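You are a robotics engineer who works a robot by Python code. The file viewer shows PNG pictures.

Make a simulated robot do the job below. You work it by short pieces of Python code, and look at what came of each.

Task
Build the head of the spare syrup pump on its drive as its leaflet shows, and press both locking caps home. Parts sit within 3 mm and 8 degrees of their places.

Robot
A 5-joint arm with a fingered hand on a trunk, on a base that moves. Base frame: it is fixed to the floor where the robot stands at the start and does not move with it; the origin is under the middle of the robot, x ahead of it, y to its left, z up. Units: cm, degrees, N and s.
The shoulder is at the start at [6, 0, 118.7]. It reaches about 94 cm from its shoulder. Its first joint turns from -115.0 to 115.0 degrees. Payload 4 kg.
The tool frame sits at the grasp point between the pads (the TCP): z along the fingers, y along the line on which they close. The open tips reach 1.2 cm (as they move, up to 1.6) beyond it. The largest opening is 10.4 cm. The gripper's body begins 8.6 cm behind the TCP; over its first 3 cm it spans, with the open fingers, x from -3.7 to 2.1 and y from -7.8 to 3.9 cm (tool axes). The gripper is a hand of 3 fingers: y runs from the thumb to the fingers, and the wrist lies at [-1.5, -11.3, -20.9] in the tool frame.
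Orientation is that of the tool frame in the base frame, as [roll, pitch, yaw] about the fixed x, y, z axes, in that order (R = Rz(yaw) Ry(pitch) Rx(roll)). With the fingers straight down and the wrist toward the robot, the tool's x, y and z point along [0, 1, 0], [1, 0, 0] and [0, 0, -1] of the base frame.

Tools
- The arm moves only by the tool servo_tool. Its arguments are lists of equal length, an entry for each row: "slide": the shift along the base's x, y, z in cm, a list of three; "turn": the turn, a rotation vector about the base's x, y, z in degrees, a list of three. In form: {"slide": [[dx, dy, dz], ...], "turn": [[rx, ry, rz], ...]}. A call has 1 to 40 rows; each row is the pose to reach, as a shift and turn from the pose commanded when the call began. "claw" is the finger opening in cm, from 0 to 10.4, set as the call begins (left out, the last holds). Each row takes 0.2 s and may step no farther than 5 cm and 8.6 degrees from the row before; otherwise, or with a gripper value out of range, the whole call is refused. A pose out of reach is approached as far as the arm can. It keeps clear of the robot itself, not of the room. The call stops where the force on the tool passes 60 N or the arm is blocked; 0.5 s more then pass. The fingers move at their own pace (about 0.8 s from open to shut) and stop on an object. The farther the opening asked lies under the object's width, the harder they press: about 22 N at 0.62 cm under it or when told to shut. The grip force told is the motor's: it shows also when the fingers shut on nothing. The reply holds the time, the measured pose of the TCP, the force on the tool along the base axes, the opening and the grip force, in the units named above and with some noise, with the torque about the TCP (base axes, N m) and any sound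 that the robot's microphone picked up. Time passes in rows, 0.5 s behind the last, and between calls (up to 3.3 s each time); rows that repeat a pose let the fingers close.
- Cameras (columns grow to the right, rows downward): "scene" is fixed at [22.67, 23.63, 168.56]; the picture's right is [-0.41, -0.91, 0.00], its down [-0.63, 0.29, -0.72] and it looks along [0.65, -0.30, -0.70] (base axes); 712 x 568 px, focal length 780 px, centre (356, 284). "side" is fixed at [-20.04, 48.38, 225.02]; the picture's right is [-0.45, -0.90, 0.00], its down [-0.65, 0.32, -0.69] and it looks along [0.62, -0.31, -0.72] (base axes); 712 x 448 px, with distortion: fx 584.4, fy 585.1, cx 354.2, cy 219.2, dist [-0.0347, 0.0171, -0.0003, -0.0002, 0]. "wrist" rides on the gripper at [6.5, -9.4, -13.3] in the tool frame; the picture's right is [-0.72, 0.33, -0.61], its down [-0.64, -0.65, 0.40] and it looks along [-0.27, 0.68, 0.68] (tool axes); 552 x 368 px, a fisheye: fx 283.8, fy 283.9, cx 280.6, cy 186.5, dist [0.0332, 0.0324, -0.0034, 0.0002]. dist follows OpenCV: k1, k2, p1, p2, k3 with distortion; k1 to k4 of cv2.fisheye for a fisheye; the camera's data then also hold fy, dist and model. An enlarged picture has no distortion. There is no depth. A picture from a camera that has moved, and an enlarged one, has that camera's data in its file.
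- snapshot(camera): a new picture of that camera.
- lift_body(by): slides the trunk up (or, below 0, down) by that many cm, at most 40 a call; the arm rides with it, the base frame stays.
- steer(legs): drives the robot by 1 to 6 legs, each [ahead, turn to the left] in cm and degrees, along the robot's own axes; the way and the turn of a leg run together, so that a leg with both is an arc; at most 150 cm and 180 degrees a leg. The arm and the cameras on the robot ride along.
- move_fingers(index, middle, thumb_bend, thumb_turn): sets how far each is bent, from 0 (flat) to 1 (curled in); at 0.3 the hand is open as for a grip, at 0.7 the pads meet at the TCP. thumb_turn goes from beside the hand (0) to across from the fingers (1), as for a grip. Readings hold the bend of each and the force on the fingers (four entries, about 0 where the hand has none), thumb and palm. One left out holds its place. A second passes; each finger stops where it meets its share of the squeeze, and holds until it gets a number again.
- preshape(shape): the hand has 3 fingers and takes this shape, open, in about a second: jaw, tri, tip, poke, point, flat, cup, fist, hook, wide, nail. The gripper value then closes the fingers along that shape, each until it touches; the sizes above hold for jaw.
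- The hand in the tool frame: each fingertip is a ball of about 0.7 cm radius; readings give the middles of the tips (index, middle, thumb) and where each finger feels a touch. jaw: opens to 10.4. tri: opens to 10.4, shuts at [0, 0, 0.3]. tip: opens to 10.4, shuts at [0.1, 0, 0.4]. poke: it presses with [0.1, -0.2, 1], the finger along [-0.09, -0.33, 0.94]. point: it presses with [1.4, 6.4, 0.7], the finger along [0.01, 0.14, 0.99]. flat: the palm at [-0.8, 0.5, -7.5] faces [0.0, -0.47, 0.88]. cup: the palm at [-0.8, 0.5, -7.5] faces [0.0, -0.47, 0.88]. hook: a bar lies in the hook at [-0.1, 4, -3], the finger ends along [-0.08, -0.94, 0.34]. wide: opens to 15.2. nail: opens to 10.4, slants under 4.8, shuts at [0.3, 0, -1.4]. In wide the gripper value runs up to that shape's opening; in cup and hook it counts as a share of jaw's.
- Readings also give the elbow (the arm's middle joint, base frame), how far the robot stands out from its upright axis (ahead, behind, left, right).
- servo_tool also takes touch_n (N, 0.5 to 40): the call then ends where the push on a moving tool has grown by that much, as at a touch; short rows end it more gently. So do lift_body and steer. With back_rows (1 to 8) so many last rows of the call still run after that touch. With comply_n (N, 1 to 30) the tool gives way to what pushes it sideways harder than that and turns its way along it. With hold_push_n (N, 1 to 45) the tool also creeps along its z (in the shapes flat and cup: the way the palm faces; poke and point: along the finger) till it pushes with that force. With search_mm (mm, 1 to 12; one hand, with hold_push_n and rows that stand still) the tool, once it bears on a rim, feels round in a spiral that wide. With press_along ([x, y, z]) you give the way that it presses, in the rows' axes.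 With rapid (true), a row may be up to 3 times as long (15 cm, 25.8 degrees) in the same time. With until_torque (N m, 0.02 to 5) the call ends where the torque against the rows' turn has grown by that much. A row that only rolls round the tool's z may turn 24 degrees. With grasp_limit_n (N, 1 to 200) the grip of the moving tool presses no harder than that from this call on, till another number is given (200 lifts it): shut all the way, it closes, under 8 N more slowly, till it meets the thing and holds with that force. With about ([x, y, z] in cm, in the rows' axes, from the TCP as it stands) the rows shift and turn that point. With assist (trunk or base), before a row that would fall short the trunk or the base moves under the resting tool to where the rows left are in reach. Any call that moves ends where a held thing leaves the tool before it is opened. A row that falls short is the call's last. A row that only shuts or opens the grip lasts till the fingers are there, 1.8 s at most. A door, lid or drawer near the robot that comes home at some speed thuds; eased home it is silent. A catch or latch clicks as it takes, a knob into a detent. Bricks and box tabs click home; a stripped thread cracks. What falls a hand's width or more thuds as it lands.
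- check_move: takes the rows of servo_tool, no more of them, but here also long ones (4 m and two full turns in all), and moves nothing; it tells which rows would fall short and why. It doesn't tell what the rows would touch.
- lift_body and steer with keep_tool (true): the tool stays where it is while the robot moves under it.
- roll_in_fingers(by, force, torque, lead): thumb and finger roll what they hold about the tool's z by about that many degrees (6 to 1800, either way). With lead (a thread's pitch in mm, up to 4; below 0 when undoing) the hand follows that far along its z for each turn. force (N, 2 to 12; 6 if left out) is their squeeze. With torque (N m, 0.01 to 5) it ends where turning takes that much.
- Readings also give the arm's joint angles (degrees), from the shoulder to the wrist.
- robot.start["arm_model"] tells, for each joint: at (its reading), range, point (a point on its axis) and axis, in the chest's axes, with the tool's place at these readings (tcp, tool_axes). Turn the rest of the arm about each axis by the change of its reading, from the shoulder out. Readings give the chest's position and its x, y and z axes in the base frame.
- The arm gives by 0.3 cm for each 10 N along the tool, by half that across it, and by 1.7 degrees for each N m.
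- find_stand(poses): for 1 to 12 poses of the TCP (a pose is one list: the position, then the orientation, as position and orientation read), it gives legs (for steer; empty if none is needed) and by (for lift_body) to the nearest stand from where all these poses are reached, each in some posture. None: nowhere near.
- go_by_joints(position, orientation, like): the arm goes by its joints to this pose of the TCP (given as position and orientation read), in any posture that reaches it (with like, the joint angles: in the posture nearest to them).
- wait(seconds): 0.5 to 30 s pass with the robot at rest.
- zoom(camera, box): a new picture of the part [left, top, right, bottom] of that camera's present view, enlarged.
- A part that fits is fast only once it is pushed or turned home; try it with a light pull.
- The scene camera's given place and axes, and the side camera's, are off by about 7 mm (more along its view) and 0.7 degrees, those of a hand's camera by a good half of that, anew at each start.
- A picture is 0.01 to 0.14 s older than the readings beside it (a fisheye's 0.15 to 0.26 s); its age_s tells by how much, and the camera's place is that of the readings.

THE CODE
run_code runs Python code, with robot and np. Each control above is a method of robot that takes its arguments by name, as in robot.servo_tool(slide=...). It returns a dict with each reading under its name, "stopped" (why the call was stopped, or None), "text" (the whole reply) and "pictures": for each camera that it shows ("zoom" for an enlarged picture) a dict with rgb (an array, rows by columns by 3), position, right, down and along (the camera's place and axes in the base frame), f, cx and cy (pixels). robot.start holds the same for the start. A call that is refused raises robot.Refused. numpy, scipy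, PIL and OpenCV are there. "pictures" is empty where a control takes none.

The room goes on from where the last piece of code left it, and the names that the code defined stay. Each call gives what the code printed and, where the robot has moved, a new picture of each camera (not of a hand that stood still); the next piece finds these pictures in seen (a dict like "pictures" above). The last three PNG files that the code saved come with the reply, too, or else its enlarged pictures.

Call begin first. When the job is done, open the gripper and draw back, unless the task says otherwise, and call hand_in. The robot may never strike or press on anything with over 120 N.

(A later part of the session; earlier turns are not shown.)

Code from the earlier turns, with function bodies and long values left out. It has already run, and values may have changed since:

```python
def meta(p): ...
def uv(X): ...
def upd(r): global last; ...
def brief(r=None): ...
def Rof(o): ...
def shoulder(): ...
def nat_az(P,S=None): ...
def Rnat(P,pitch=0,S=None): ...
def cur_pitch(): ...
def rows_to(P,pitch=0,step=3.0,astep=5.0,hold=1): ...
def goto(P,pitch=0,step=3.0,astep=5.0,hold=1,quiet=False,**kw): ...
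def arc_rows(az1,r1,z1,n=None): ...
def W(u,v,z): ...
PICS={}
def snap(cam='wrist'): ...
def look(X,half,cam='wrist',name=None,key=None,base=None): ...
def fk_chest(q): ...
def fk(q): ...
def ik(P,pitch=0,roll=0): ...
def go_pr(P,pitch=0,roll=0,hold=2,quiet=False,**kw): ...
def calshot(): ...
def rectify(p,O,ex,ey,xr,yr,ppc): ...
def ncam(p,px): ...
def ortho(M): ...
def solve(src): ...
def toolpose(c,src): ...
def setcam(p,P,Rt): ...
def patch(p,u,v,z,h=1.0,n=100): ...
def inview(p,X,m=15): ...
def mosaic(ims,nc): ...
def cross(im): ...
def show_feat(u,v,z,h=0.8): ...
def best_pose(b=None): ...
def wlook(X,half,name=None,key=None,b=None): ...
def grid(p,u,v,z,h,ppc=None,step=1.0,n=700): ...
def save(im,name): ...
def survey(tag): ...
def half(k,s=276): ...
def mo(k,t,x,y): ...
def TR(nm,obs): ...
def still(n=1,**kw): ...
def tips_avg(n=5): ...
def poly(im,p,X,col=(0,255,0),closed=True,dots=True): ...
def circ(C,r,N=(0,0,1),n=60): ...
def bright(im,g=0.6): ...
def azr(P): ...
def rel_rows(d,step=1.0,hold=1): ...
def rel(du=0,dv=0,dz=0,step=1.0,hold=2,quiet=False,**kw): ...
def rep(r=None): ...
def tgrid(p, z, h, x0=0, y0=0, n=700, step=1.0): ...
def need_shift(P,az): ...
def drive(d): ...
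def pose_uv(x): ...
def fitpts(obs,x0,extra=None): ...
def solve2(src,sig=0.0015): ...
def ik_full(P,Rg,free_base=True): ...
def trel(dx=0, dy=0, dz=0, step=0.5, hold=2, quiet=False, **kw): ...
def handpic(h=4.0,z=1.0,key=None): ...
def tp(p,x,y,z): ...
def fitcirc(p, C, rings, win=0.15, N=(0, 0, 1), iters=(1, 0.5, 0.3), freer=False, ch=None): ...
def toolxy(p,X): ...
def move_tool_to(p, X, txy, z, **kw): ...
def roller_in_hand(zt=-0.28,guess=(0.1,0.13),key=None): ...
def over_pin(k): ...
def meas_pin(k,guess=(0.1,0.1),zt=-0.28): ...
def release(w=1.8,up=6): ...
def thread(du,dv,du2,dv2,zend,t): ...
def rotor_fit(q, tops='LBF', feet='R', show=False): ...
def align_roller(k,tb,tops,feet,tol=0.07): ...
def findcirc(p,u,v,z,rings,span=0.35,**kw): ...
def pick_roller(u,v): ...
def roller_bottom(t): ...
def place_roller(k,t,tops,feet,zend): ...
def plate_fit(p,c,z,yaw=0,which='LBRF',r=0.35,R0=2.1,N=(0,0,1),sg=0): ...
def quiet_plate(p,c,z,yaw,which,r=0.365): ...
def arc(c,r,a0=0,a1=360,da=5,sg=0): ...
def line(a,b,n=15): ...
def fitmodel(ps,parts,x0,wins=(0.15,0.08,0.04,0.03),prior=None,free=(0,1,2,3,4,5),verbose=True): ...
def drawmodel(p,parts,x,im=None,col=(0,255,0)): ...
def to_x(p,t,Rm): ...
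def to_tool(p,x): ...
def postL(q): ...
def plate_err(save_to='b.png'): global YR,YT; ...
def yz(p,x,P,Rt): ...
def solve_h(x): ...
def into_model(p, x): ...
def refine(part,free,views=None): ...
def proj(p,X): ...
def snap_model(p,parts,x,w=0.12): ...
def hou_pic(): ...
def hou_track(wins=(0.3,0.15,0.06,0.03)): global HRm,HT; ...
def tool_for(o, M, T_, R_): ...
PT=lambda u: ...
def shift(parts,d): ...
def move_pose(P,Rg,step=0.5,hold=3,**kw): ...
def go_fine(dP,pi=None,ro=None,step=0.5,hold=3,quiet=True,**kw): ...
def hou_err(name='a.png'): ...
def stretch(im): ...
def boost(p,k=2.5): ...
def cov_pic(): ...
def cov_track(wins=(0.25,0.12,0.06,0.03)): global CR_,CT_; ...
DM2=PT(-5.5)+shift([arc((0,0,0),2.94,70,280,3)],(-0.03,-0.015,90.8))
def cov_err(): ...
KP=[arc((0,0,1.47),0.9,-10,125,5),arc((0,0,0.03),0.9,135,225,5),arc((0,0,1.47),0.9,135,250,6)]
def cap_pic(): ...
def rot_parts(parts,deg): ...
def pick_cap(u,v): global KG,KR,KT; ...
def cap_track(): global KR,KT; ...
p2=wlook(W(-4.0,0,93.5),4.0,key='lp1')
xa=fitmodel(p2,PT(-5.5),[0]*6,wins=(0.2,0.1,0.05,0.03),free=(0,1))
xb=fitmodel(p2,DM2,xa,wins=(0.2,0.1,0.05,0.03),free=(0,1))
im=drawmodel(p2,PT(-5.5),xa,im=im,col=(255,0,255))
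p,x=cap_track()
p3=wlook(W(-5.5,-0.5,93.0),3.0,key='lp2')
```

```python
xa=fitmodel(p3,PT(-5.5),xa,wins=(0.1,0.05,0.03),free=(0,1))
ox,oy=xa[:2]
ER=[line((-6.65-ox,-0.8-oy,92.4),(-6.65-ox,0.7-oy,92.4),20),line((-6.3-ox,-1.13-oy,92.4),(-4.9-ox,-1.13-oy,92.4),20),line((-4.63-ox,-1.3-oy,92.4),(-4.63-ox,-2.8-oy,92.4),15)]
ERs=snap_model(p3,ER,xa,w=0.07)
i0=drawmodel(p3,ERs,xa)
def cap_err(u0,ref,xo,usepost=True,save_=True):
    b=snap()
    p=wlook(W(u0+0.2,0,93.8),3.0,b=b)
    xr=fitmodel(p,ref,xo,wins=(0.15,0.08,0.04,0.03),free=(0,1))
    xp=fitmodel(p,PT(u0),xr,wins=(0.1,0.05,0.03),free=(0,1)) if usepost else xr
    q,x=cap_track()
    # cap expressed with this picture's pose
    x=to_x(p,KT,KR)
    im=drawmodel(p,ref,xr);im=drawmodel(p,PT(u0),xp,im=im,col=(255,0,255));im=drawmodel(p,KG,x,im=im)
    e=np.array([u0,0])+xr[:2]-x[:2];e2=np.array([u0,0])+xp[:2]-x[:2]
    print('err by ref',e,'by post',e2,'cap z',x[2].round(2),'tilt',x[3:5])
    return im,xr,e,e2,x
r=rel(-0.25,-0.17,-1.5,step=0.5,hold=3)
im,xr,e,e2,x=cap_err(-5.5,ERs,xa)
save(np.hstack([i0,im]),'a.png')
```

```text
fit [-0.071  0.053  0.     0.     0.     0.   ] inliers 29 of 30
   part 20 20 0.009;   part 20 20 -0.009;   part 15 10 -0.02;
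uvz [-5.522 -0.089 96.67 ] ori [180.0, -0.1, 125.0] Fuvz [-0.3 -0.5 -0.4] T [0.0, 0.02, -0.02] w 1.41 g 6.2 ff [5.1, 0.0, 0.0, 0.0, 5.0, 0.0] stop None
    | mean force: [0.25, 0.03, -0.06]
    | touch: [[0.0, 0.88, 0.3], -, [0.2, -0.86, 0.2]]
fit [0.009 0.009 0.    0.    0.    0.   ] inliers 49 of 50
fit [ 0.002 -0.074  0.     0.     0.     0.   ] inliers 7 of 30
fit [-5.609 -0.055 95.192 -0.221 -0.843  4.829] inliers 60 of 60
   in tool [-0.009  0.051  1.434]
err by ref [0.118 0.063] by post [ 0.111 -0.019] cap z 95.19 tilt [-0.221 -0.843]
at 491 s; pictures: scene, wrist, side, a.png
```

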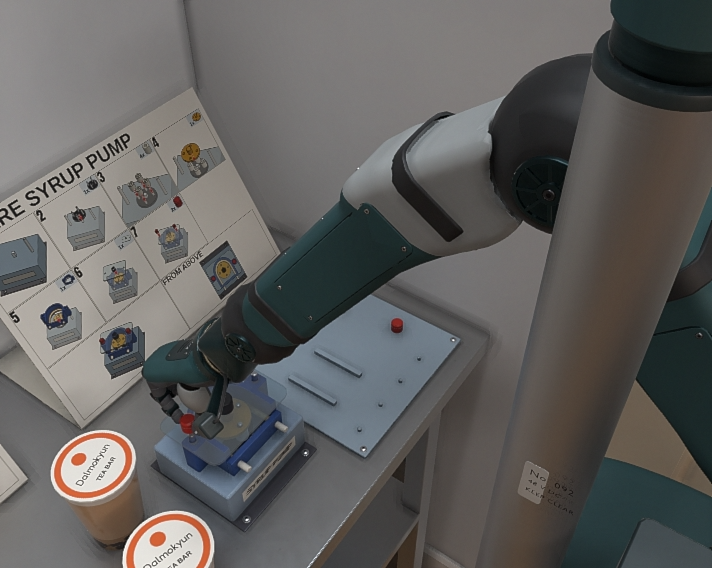

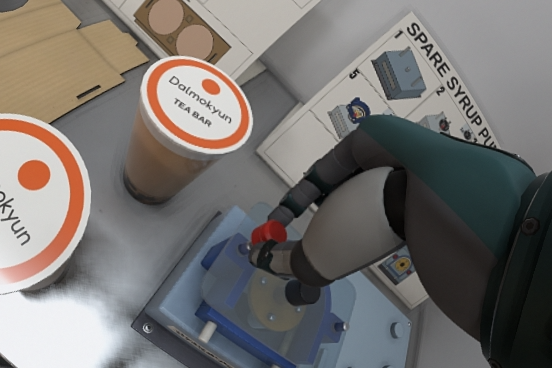

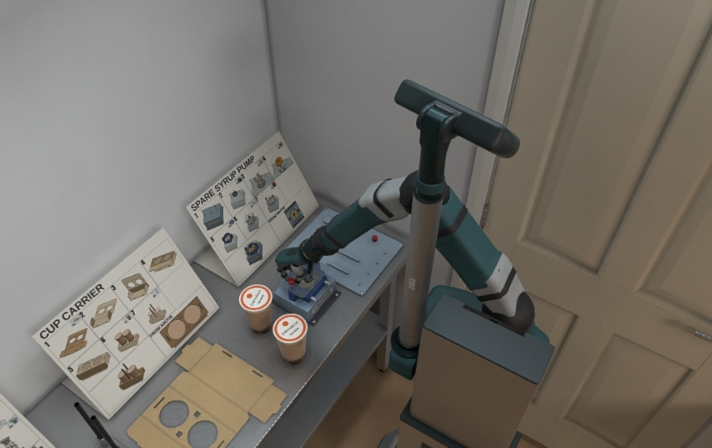

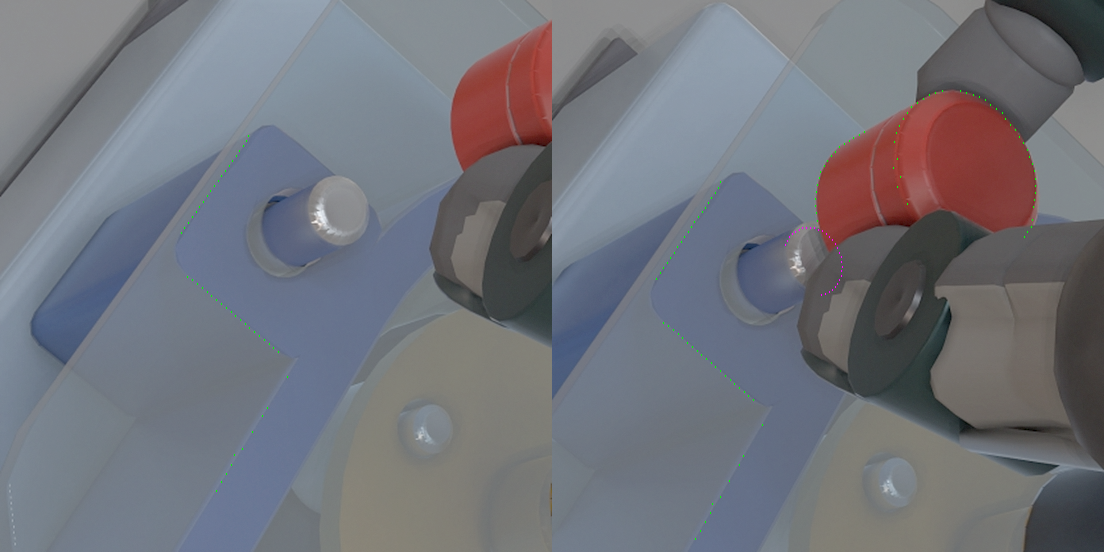

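```python
r=rel(0.10,0.04,-1.0,step=0.3,hold=3,touch_n=3.5)
for i in range(4):
    im,xr,e,e2,x=cap_err(-5.5,ERs,xr,usepost=False)
    e=e+np.array([0,-0.02])
    if np.abs(e).max()<0.05 or i==3: break
    r=rel(0.8*e[0],0.8*e[1],0,hold=3,quiet=True)
ps=look(W(-5.5,0,94),3.5,cam='scene')
save(im,'a.png');save(bright(ps['rgb']),'b.png')
```

```text
uvz [-5.461 -0.043 95.51 ] ori [179.9, 0.0, 124.9] Fuvz [-0.1 -0.2  0.8] T [-0.01, 0.03, 0.01] w 1.41 g 5.8 ff [5.1, 0.0, 0.1, 0.1, 5.1, 0.0] stop None
    | mean force: [-0.27, 0.22, -0.11]
    | touch: [[0.04, 0.9, 0.31], -, [0.13, -0.92, 0.23]]
fit [-0.016  0.048  0.     0.     0.     0.   ] inliers 49 of 50
fit [-5.544 -0.045 94.077 -0.383 -0.962  4.798] inliers 59 of 60
   in tool [-0.008  0.041  1.427]
err by ref [0.028 0.093] by post [0.028 0.093] cap z 94.08 tilt [-0.383 -0.962]
fit [-0.002  0.019  0.     0.     0.     0.   ] inliers 49 of 50
fit [-5.452  0.034 94.137 -0.415 -0.96   4.711] inliers 61 of 60
   in tool [-0.006  0.04   1.424]
err by ref [-0.05  -0.015] by post [-0.05  -0.015] cap z 94.14 tilt [-0.415 -0.96 ]
at 494 s; pictures: scene, wrist, side, a.png, b.png
```

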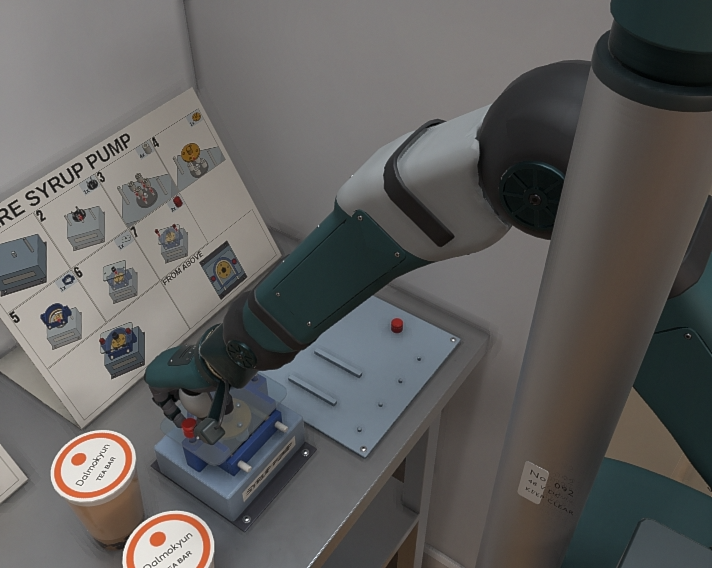

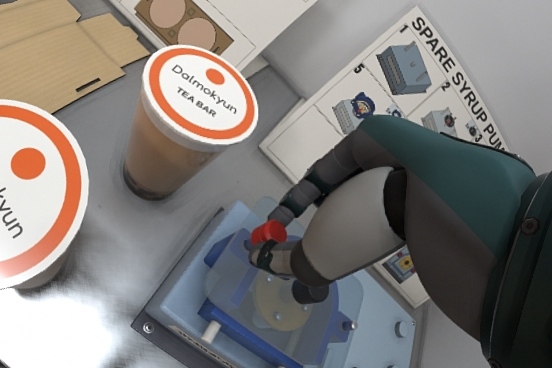

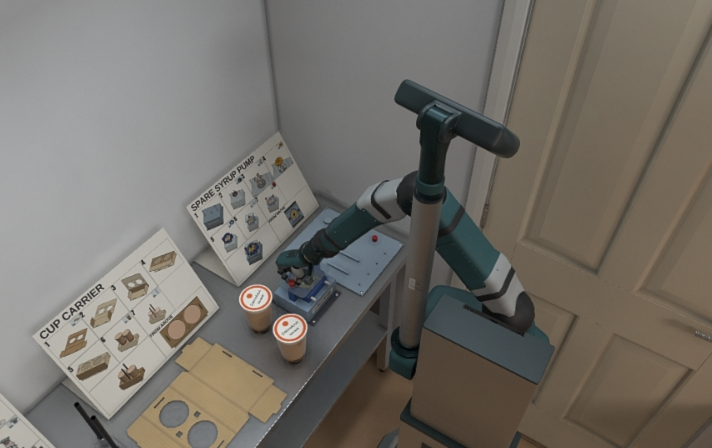

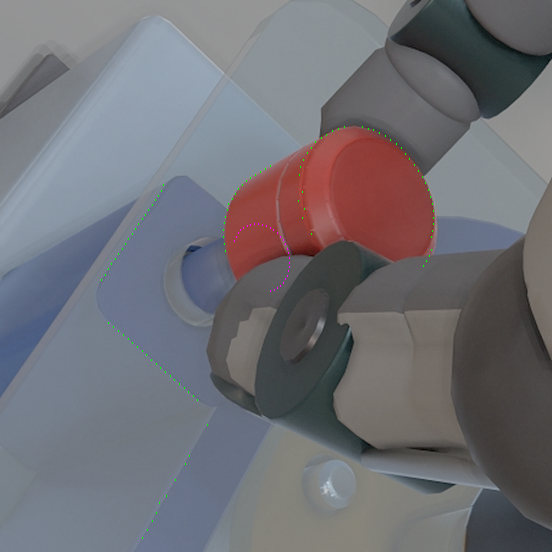

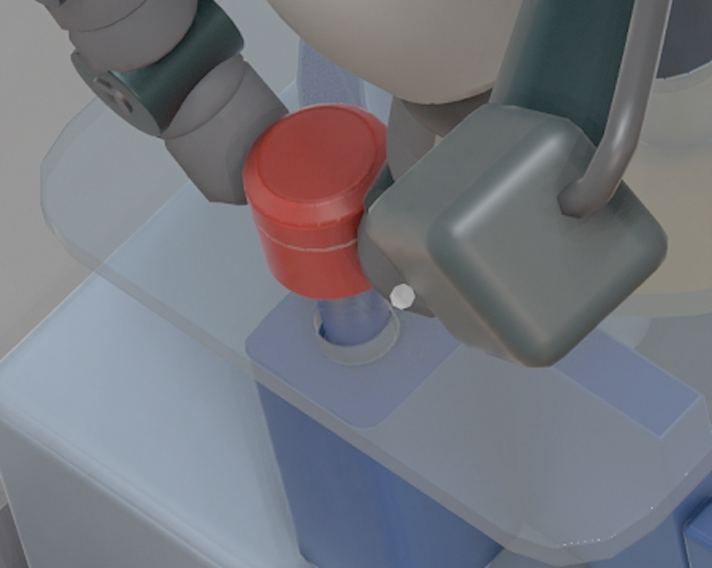

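```python
r=rel(-0.02,-0.01,-1.3,step=0.12,hold=2,touch_n=3.0)
im,xr,e,e2,x=cap_err(-5.5,ERs,xr,usepost=False)
ps=look(W(-5.5,0,94),3.5,cam='scene')
save(im,'a.png');save(bright(ps['rgb']),'b.png')
```

```text
uvz [-5.413  0.079 94.33 ] ori [179.9, 0.0, 124.9] Fuvz [1.  0.9 0.1] T [0.01, -0.04, -0.03] w 1.42 g 6.3 ff [5.3, 0.0, 0.0, 0.0, 4.2, 0.0] stop None
    | mean force: [1.1, 0.37, 0.1]
    | touch: [[0.0, 0.91, 0.3], -, [0.12, -0.95, 0.19]]
fit [0.069 0.061 0.    0.    0.    0.   ] inliers 38 of 50
fit [-5.374  0.136 92.841  0.486 -2.499  4.746] inliers 60 of 60
   in tool [-0.062  0.113  1.426]
err by ref [-0.057 -0.075] by post [-0.057 -0.075] cap z 92.84 tilt [ 0.486 -2.499]
at 497 s; pictures: scene, wrist, side, a.png, b.png
```

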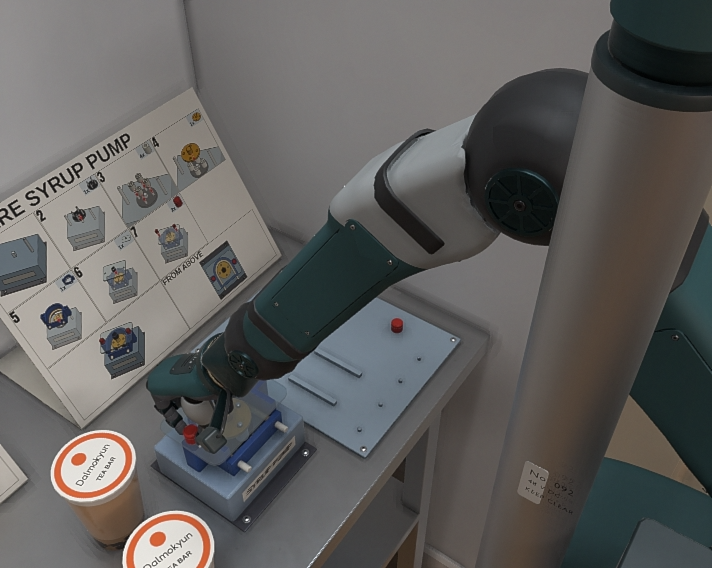

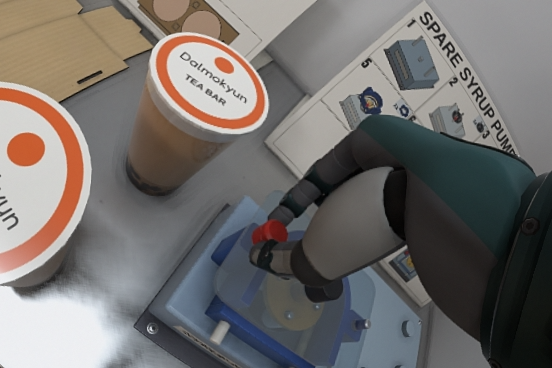

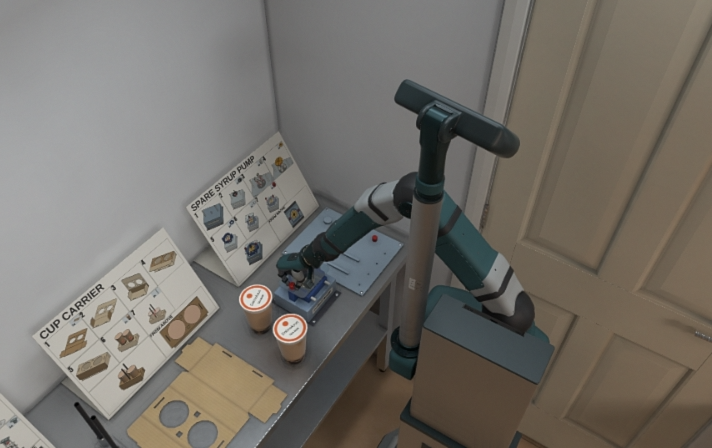

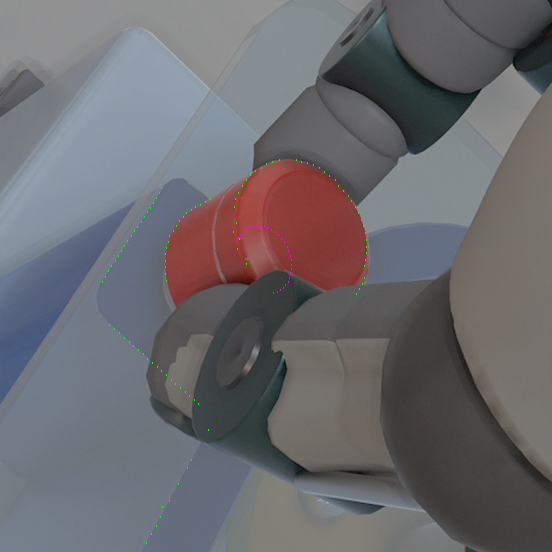

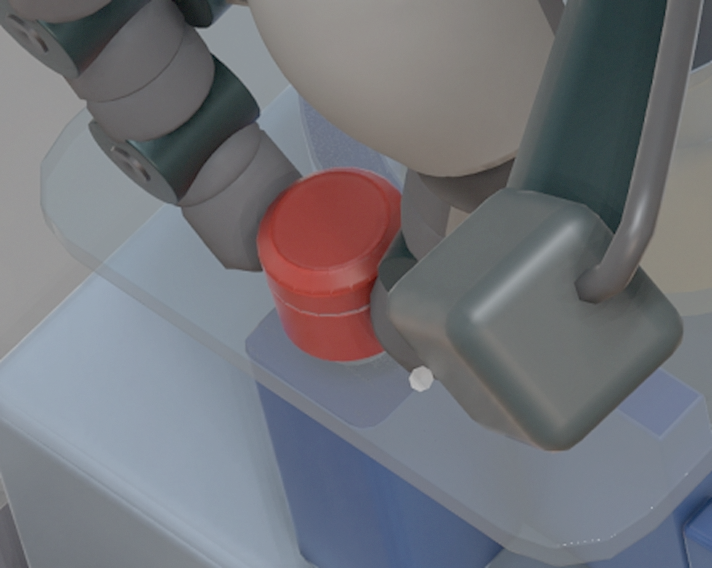

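```python
r=rel(0.02,0.0,-0.25,step=0.06,hold=3,touch_n=3.0)
im,xr,e,e2,x=cap_err(-5.5,ERs,xr,usepost=False)
ps=look(W(-5.5,0,94),3.5,cam='scene')
save(im,'a.png');save(bright(ps['rgb']),'b.png')
```

```text
uvz [-5.432  0.067 94.07 ] ori [179.8, 0.0, 124.9] Fuvz [-0.4  0.7  2.9] T [0.09, 0.0, 0.01] w 1.42 g 5.9 ff [7.3, 0.0, 0.0, 0.0, 4.1, 0.1] stop None
    | mean force: [1.3, 1.17, 2.0]
    | touch: [[0.09, 1.16, 0.53], -, [0.15, -0.94, 0.19]]
fit [0.005 0.078 0.    0.    0.    0.   ] inliers 38 of 50
fit [-5.437  0.154 92.629  0.941 -0.916  4.756] inliers 61 of 60
   in tool [-0.037  0.125  1.391]
err by ref [-0.058 -0.076] by post [-0.058 -0.076] cap z 92.63 tilt [ 0.941 -0.916]
at 499 s; pictures: scene, wrist, side, a.png, b.png
```

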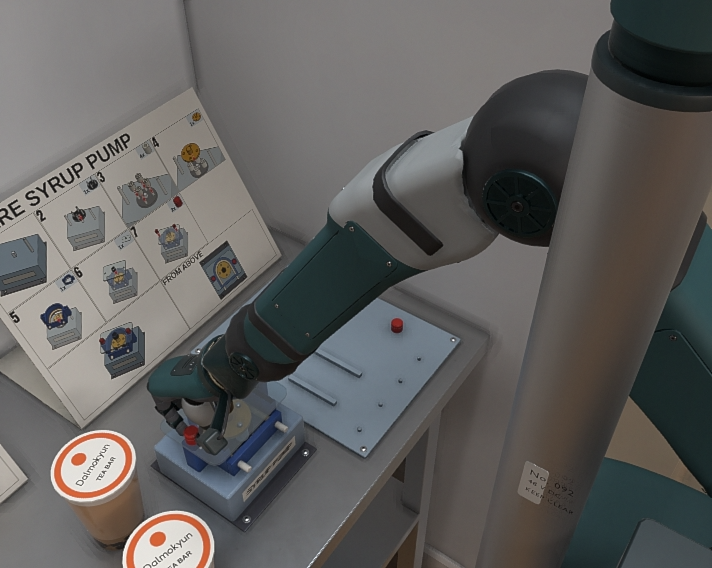

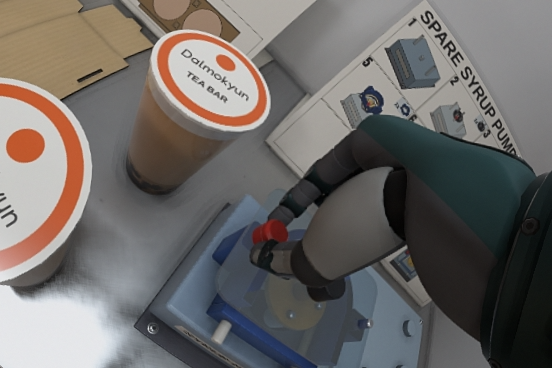

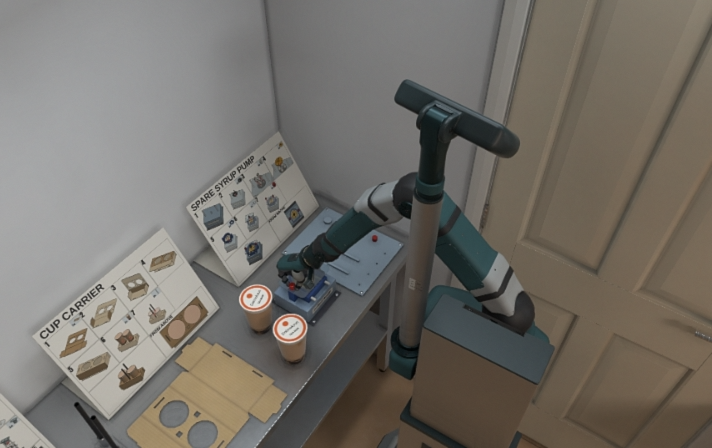

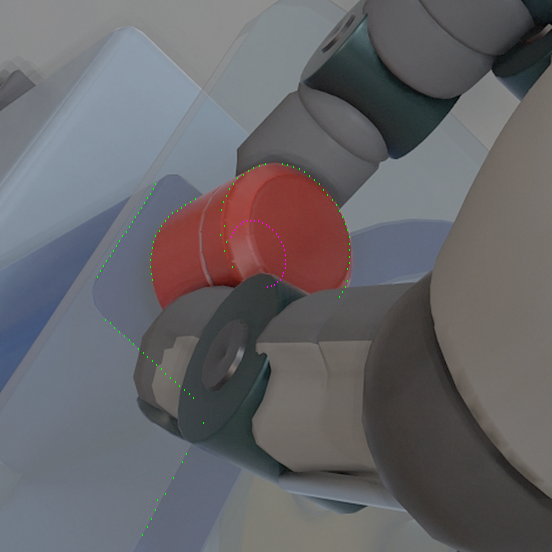

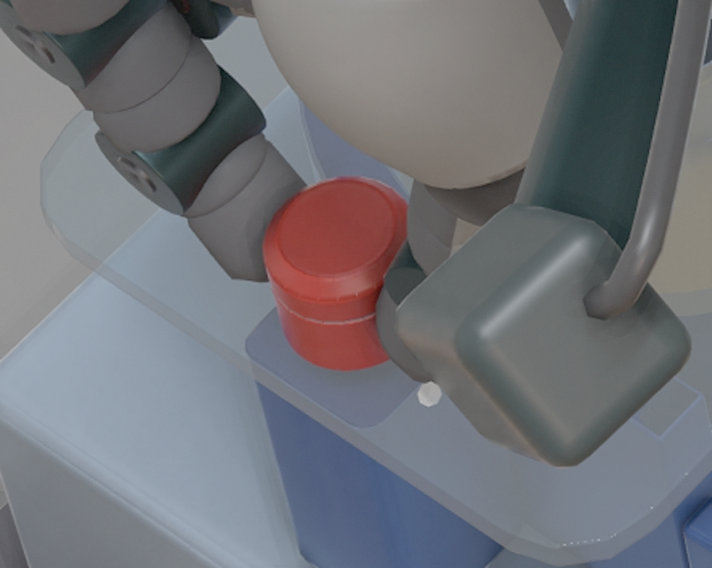

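```python
release(2.8,up=5)
ps=look(W(-5.5,0,93.6),2.5,cam='scene',key='capL_scene0')
pw=wlook(W(-5.5,0,93.6),2.2,key='capL_w0')
save(bright(ps['rgb']),'a.png');save(bright(pw['rgb']),'b.png')
```

```text
uvz [-5.444 -0.134 98.94 ] ori [-180.0, 0.1, 125.0] Fuvz [0.2 0.3 0.7] T [0.01, 0.01, 0.01] w 2.82 g 0.1 ff [0.0, 0.0, 0.0, 0.0, 0.1, 0.0] stop None
    | mean force: [0.16, 0.35, 0.45]
at 502 s; pictures: scene, wrist, side, a.png, b.png
```

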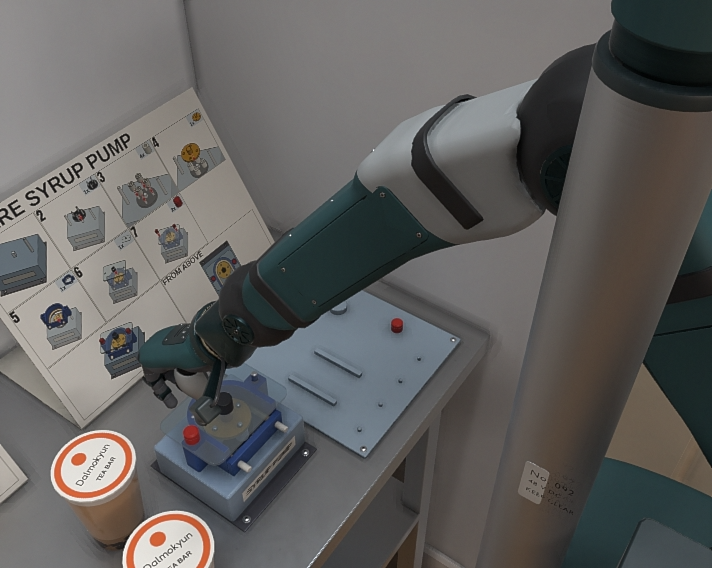

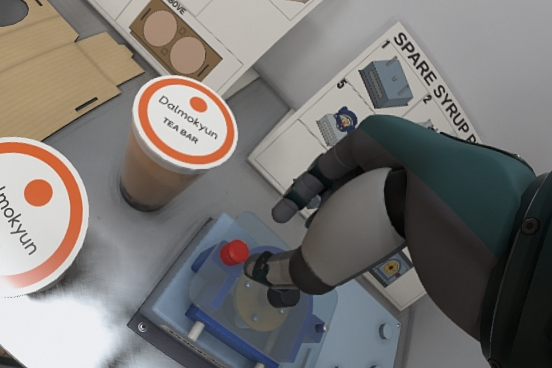

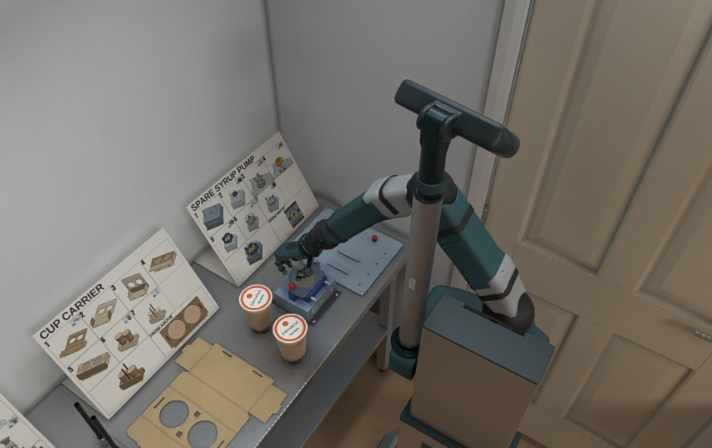

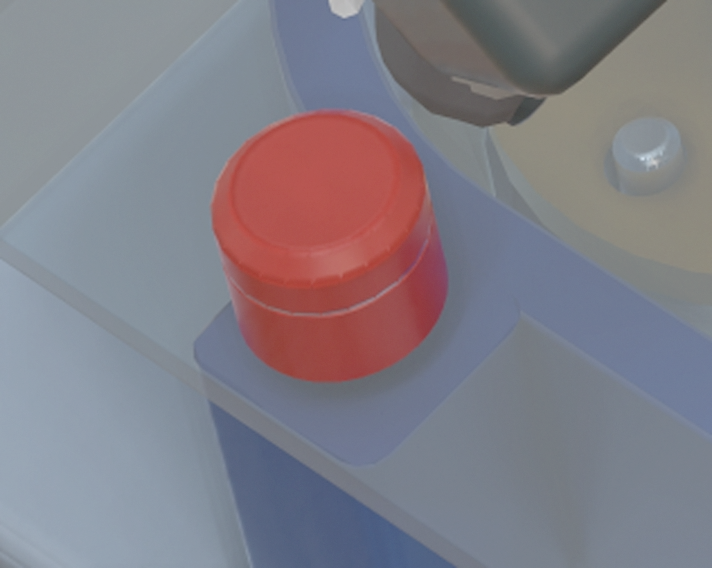

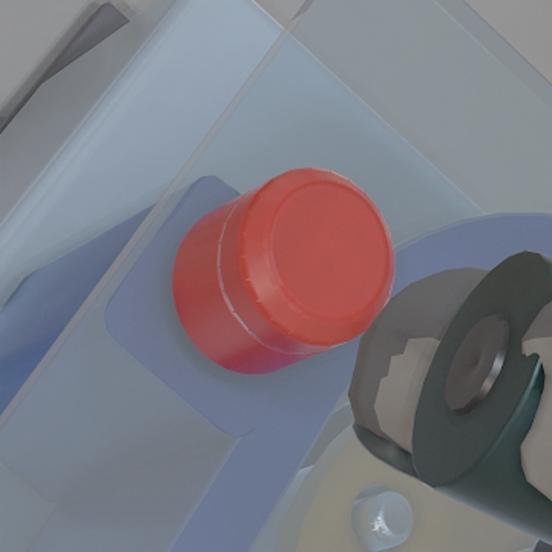

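```python
pw=wlook(W(-5.3,0,93.4),3.0,key='capL_w1')
xr=fitmodel(pw,ERs,[0]*6,wins=(0.15,0.08,0.04,0.03),free=(0,1))
az=azr(W(-5.5,0,0))
x0=[-5.5+xr[0],xr[1],92.7,0,0,-az]
xk=fitmodel(pw,KP,x0,wins=(0.2,0.1,0.05,0.03),free=(0,1)); print('rel. to post (if bottom at 92.7):',xk[:2]-np.array(x0[:2]))
im=drawmodel(pw,ERs,xr);im=drawmodel(pw,KP,xk,im=im)
save(im,'a.png')
r=go_pr(W(12,-1,98.5),hold=0,quiet=True)
r=go_pr(W(29,-5,97),hold=0,quiet=True);rep()
pick_cap(30.52,-5.22)
```

```text
fit [ 0.033 -0.002  0.     0.     0.     0.   ] inliers 49 of 50
fit [-5.467  0.037 92.7    0.     0.     4.792] inliers 58 of 65
rel. to post (if bottom at 92.7): [-0.     0.038]
uvz [28.94  -4.924 97.01 ] ori [-179.7, 0.0, 90.3] Fuvz [-0.8 -0.2  0. ] T [-0.04, -0.02, 0.02] w 2.82 g 0.1 ff [0.0, 0.0, 0.0, 0.1, 0.1, 0.1] stop None
fit [ 30.516  -5.253  82.58    0.      0.    -31.139] inliers 62 of 65
fit [ 30.496  -5.258  82.58    0.      0.    -31.139] inliers 62 of 65
[0.086 0.11  1.451]
fit [ 30.503  -5.25   82.58    0.      0.    -31.139] inliers 58 of 65
[ 0.046 -0.087  1.295]
   part 27 25 0.006;   part 18 17 0.006;   part 20 17 0.003;
uvz [30.647 -5.151 83.8  ] ori [-179.9, 0.1, 89.1] Fuvz [ 0.6 -0.5 -0.2] T [0.03, 0.01, -0.02] w 1.63 g 6.2 ff [5.3, 0.0, 0.1, 0.0, 5.2, 0.0] stop None
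    | mean force: [0.1, 0.19, 0.19]
    | touch: [[0.01, 0.94, 0.34], -, [0.07, -0.74, 0.13]]
[[0.1, 1.39, 0.4], [-0.82, -0.33, -5.79], [0.05, -1.32, 0.26]]
fit [ 30.418  -5.179  83.54    3.341  -4.49  -31.084] inliers 53 of 59
   in tool [-0.003  0.032  1.174]
at 515 s; pictures: scene, wrist, side, a.png, b.png
```

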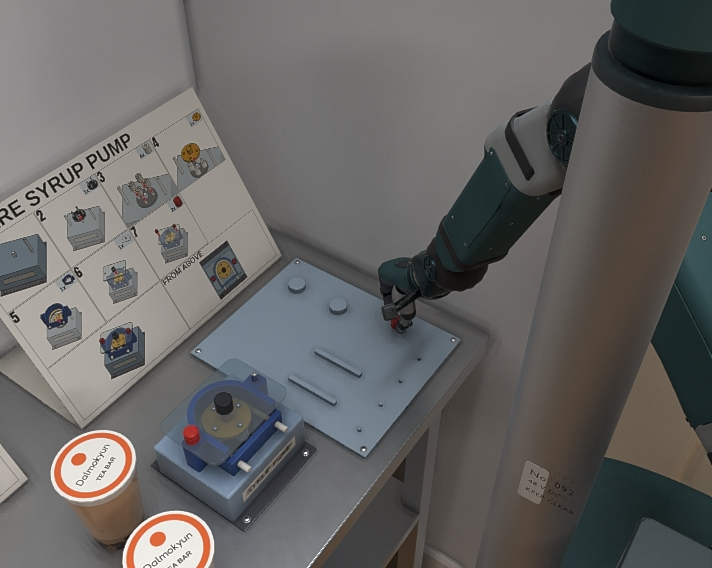

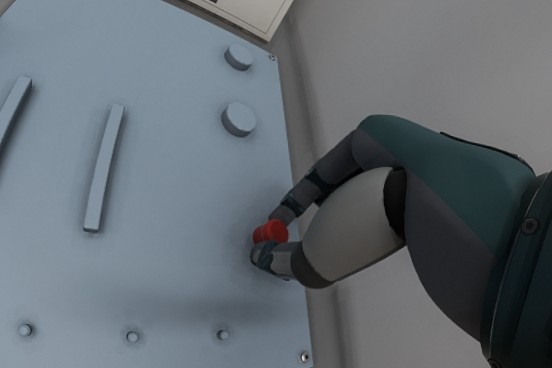

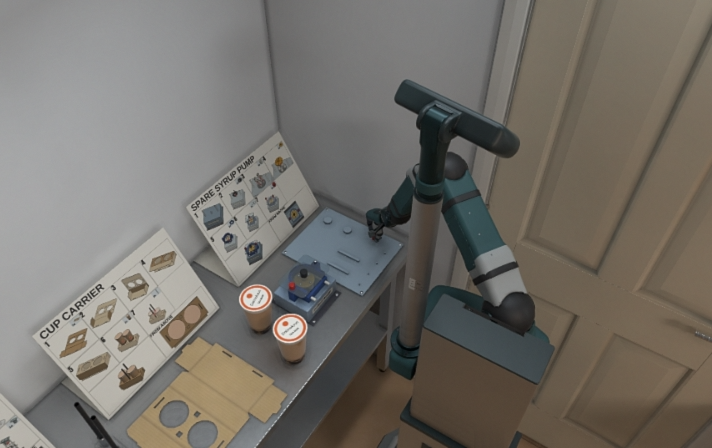

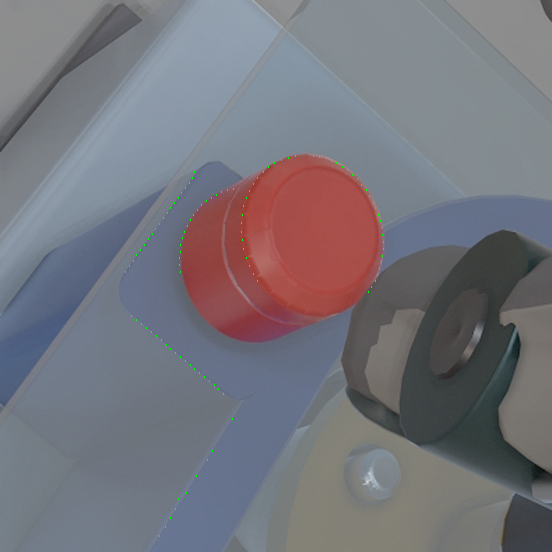

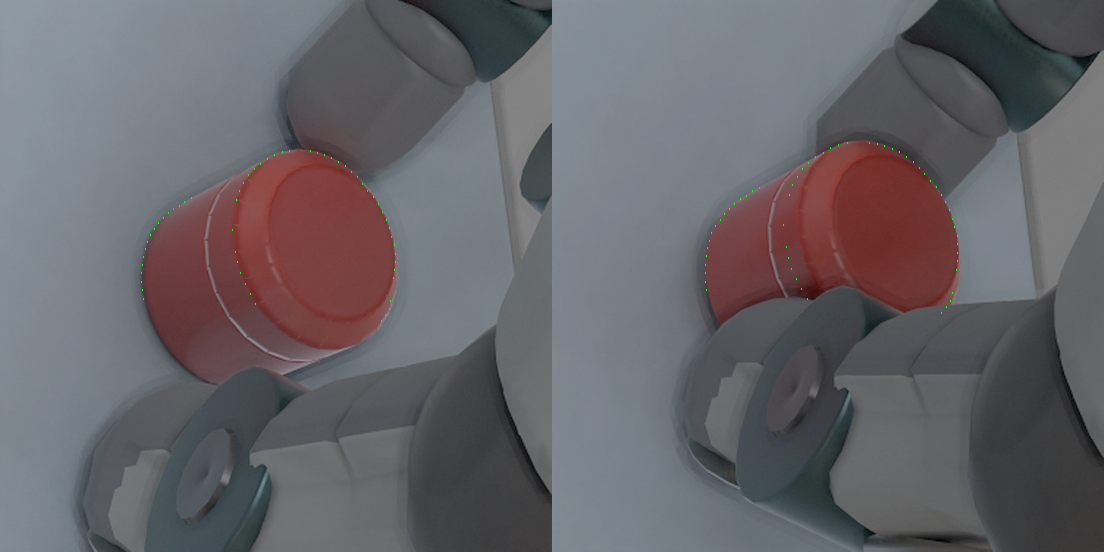

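```python
def cap_refit(z0=1.295):
    global KT,KR
    p=cap_pic();az=azr(p['P'])
    x0=np.r_[uv(p['P']+p['Rt']@np.array([0.0,0.0,z0])),0,0,-az]
    x1=fitmodel(p,KG,x0,wins=(0.15,0.08,0.04,0.03),free=(0,1))
    x=fitmodel(p,KG,x1,wins=(0.05,0.03),free=(0,1,2,3,4),prior=(x1,[.3,.3,.02,4,4,4]))
    KT,KR=to_tool(p,x);print('  in tool',KT);return p,x
p,x=cap_refit();i0=drawmodel(p,KG,x)
r=rel(0,0,3,step=0.8,hold=0,quiet=True)
r=rel(0,0,10.4,step=1.5,hold=1)
r=go_pr(W(5.5,0,97.8),hold=3,quiet=True);rep()
p,x=cap_refit()
save(np.hstack([i0,drawmodel(p,KG,x)]),'a.png')
p3=wlook(W(5.5,-0.5,93.0),3.2,key='rp2')
xa=fitmodel(p3,PT(5.5),[0]*6,wins=(0.2,0.1,0.05,0.03),free=(0,1))
save(drawmodel(p3,PT(5.5),xa),'b.png')
save(bright(grid(p3,5.5,-0.5,92.4,3.0,n=900,step=0.5)),'c.png')
```

```text
fit [ 30.455  -5.156  83.419   0.      0.    -31.031] inliers 53 of 59
fit [ 30.44   -5.176  83.44   -0.795  -0.339 -31.031] inliers 62 of 59
  in tool [-0.02   0.045  1.274]
uvz [30.476 -5.086 98.21 ] ori [-179.9, 0.1, 89.2] Fuvz [-0.  -0.7  0.9] T [0.02, -0.01, -0.01] w 1.52 g 6.0 ff [4.5, 0.0, 0.0, 0.0, 4.3, 0.0] stop None
    | touch: [[0.01, 0.92, 0.31], -, [0.08, -0.86, 0.19]]
uvz [ 5.438  0.215 97.8  ] ori [180.0, -0.2, 113.6] Fuvz [ 0.4 -0.1 -0.6] T [0.0, -0.02, 0.0] w 1.47 g 6.0 ff [4.4, 0.0, 0.0, 0.1, 4.4, 0.0] stop None
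    | mean force: [-0.11, 0.3, 0.1]
    | touch: [[0.05, 0.84, 0.27], -, [0.08, -0.81, 0.16]]
fit [ 5.427  0.266 96.535  0.     0.    -6.076] inliers 46 of 59
fit [ 5.418  0.244 96.542 -1.502  0.736 -6.076] inliers 56 of 59
  in tool [-0.023  0.039  1.288]
fit [-0.072  0.057  0.     0.     0.     0.   ] inliers 20 of 30
at 521 s; pictures: scene, wrist, side, a.png, b.png, c.png
```

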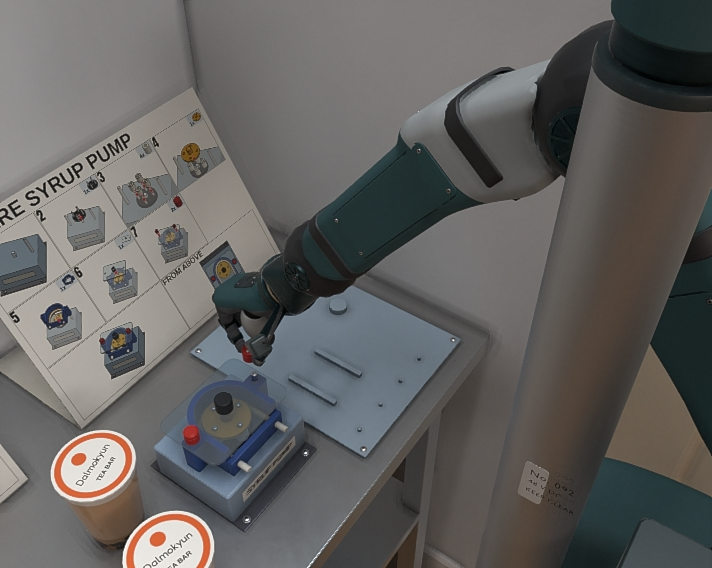

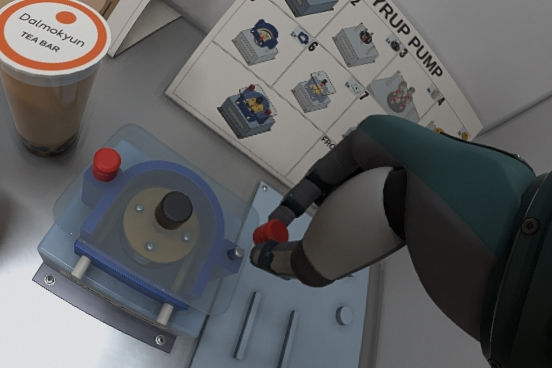

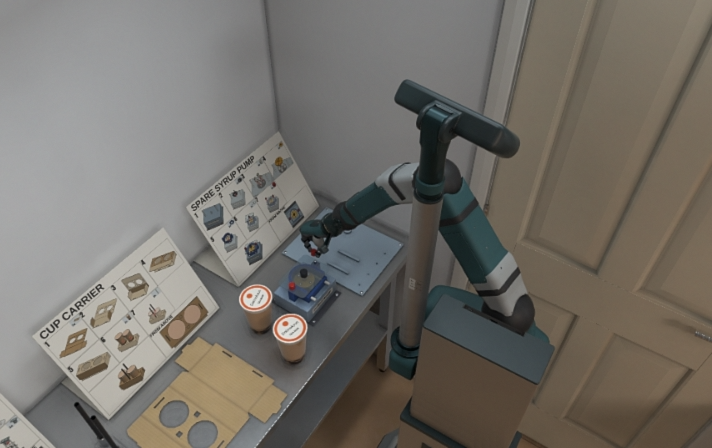

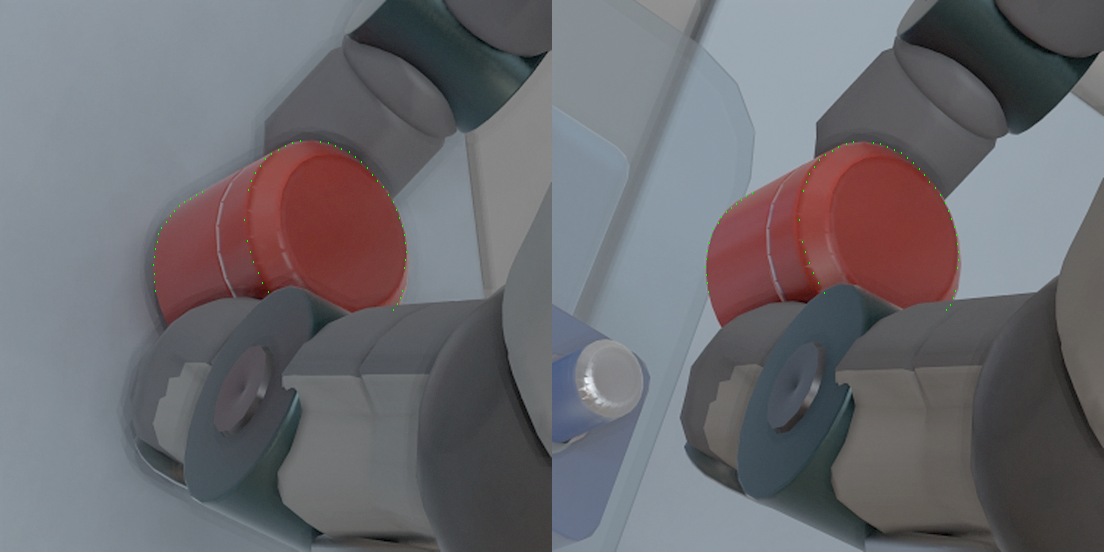

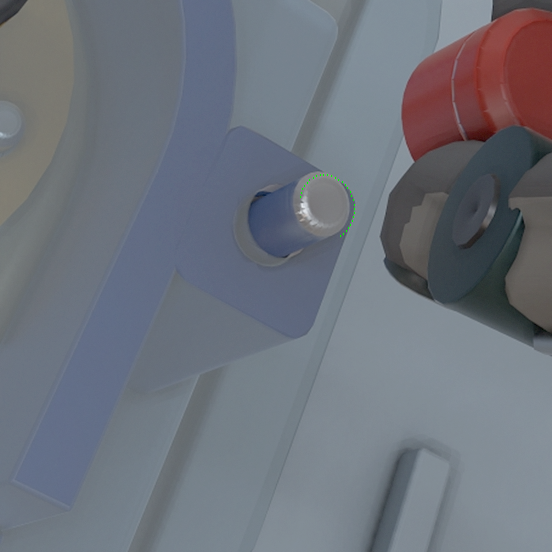

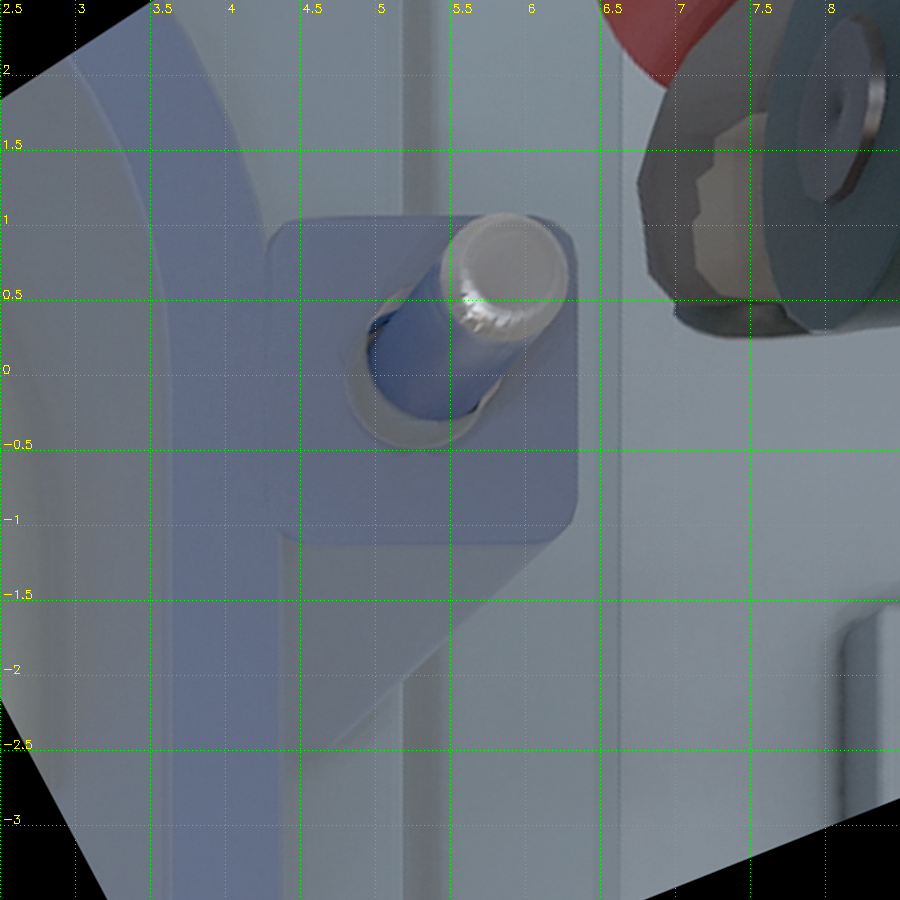

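```python
def backp(p,u,v,z,z2):
    X=W(u,v,z);d=X-p['position'];return uv(p['position']+d*(z2-p['position'][2])/d[2])
print(backp(p3,5.86,0.66,92.4,93.62), backp(PICS['lp2'],-5.21,0.73,92.4,93.62))
c=backp(p3,5.86,0.66,92.4,93.62)
xa=fitmodel(p3,PT(5.5),[c[0]-5.5,c[1],0,0,0,0],wins=(0.035,0.03),free=(0,1))
ox,oy=xa[:2]
ER2=[line((4.6-ox,-1.12-oy,92.4),(6.0-ox,-1.12-oy,92.4),20),line((4.37-ox,-1.3-oy,92.4),(4.37-ox,-2.8-oy,92.4),15),line((3.64-ox,-0.2-oy,92.4),(3.64-ox,-2.8-oy,92.4),20),
     line((4.5-ox,1.06-oy,92.4),(5.3-ox,1.06-oy,92.4),10),arc((-0.15-ox,-0.03-oy,92.4),3.78,10,35,1.5)]
ER2s=snap_model(p3,ER2,xa,w=0.07)
i0=drawmodel(p3,ER2s,xa);i0=drawmodel(p3,PT(5.5),xa,im=i0,col=(255,0,255))
x=to_x(p3,KT,KR);e=np.array([5.5,0])+xa[:2]-x[:2];print(e)
r=rel(e[0],e[1],-1.3,step=0.5,hold=3)
cap_track=lambda: cap_refit(1.285)
im,xr,e,e2,x=cap_err(5.5,ER2s,xa,usepost=False)
save(np.hstack([i0,im]),'a.png')
```

```text
[ 5.346  0.044 93.62 ] [-5.573  0.046 93.62 ]
fit [-0.151  0.05   0.     0.     0.     0.   ] inliers 27 of 30
   part 20 20 -0.012;   part 15 15 0.015;   part 20 20 0.009;   part 10 10 0.006;   part 17 17 -0.012;
[-0.069 -0.194]
uvz [ 5.532  0.057 96.48 ] ori [180.0, -0.2, 113.6] Fuvz [0.9 0.8 0.5] T [0.01, 0.02, -0.04] w 1.47 g 5.9 ff [4.6, 0.0, 0.0, 0.0, 4.3, 0.0] stop None
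    | mean force: [0.2, 0.06, -0.23]
    | touch: [[-0.03, 0.92, 0.29], -, [0.08, -0.89, 0.25]]
fit [0.031 0.072 0.    0.    0.    0.   ] inliers 77 of 82
fit [ 5.523  0.049 95.175  0.     0.    -6.176] inliers 48 of 59
fit [ 5.53   0.055 95.183  1.032 -0.874 -6.176] inliers 55 of 59
  in tool [-0.032  0.061  1.277]
err by ref [0.001 0.017] by post [0.001 0.017] cap z 95.18 tilt [ 1.032 -0.874]
at 523 s; pictures: scene, wrist, side, a.png
```

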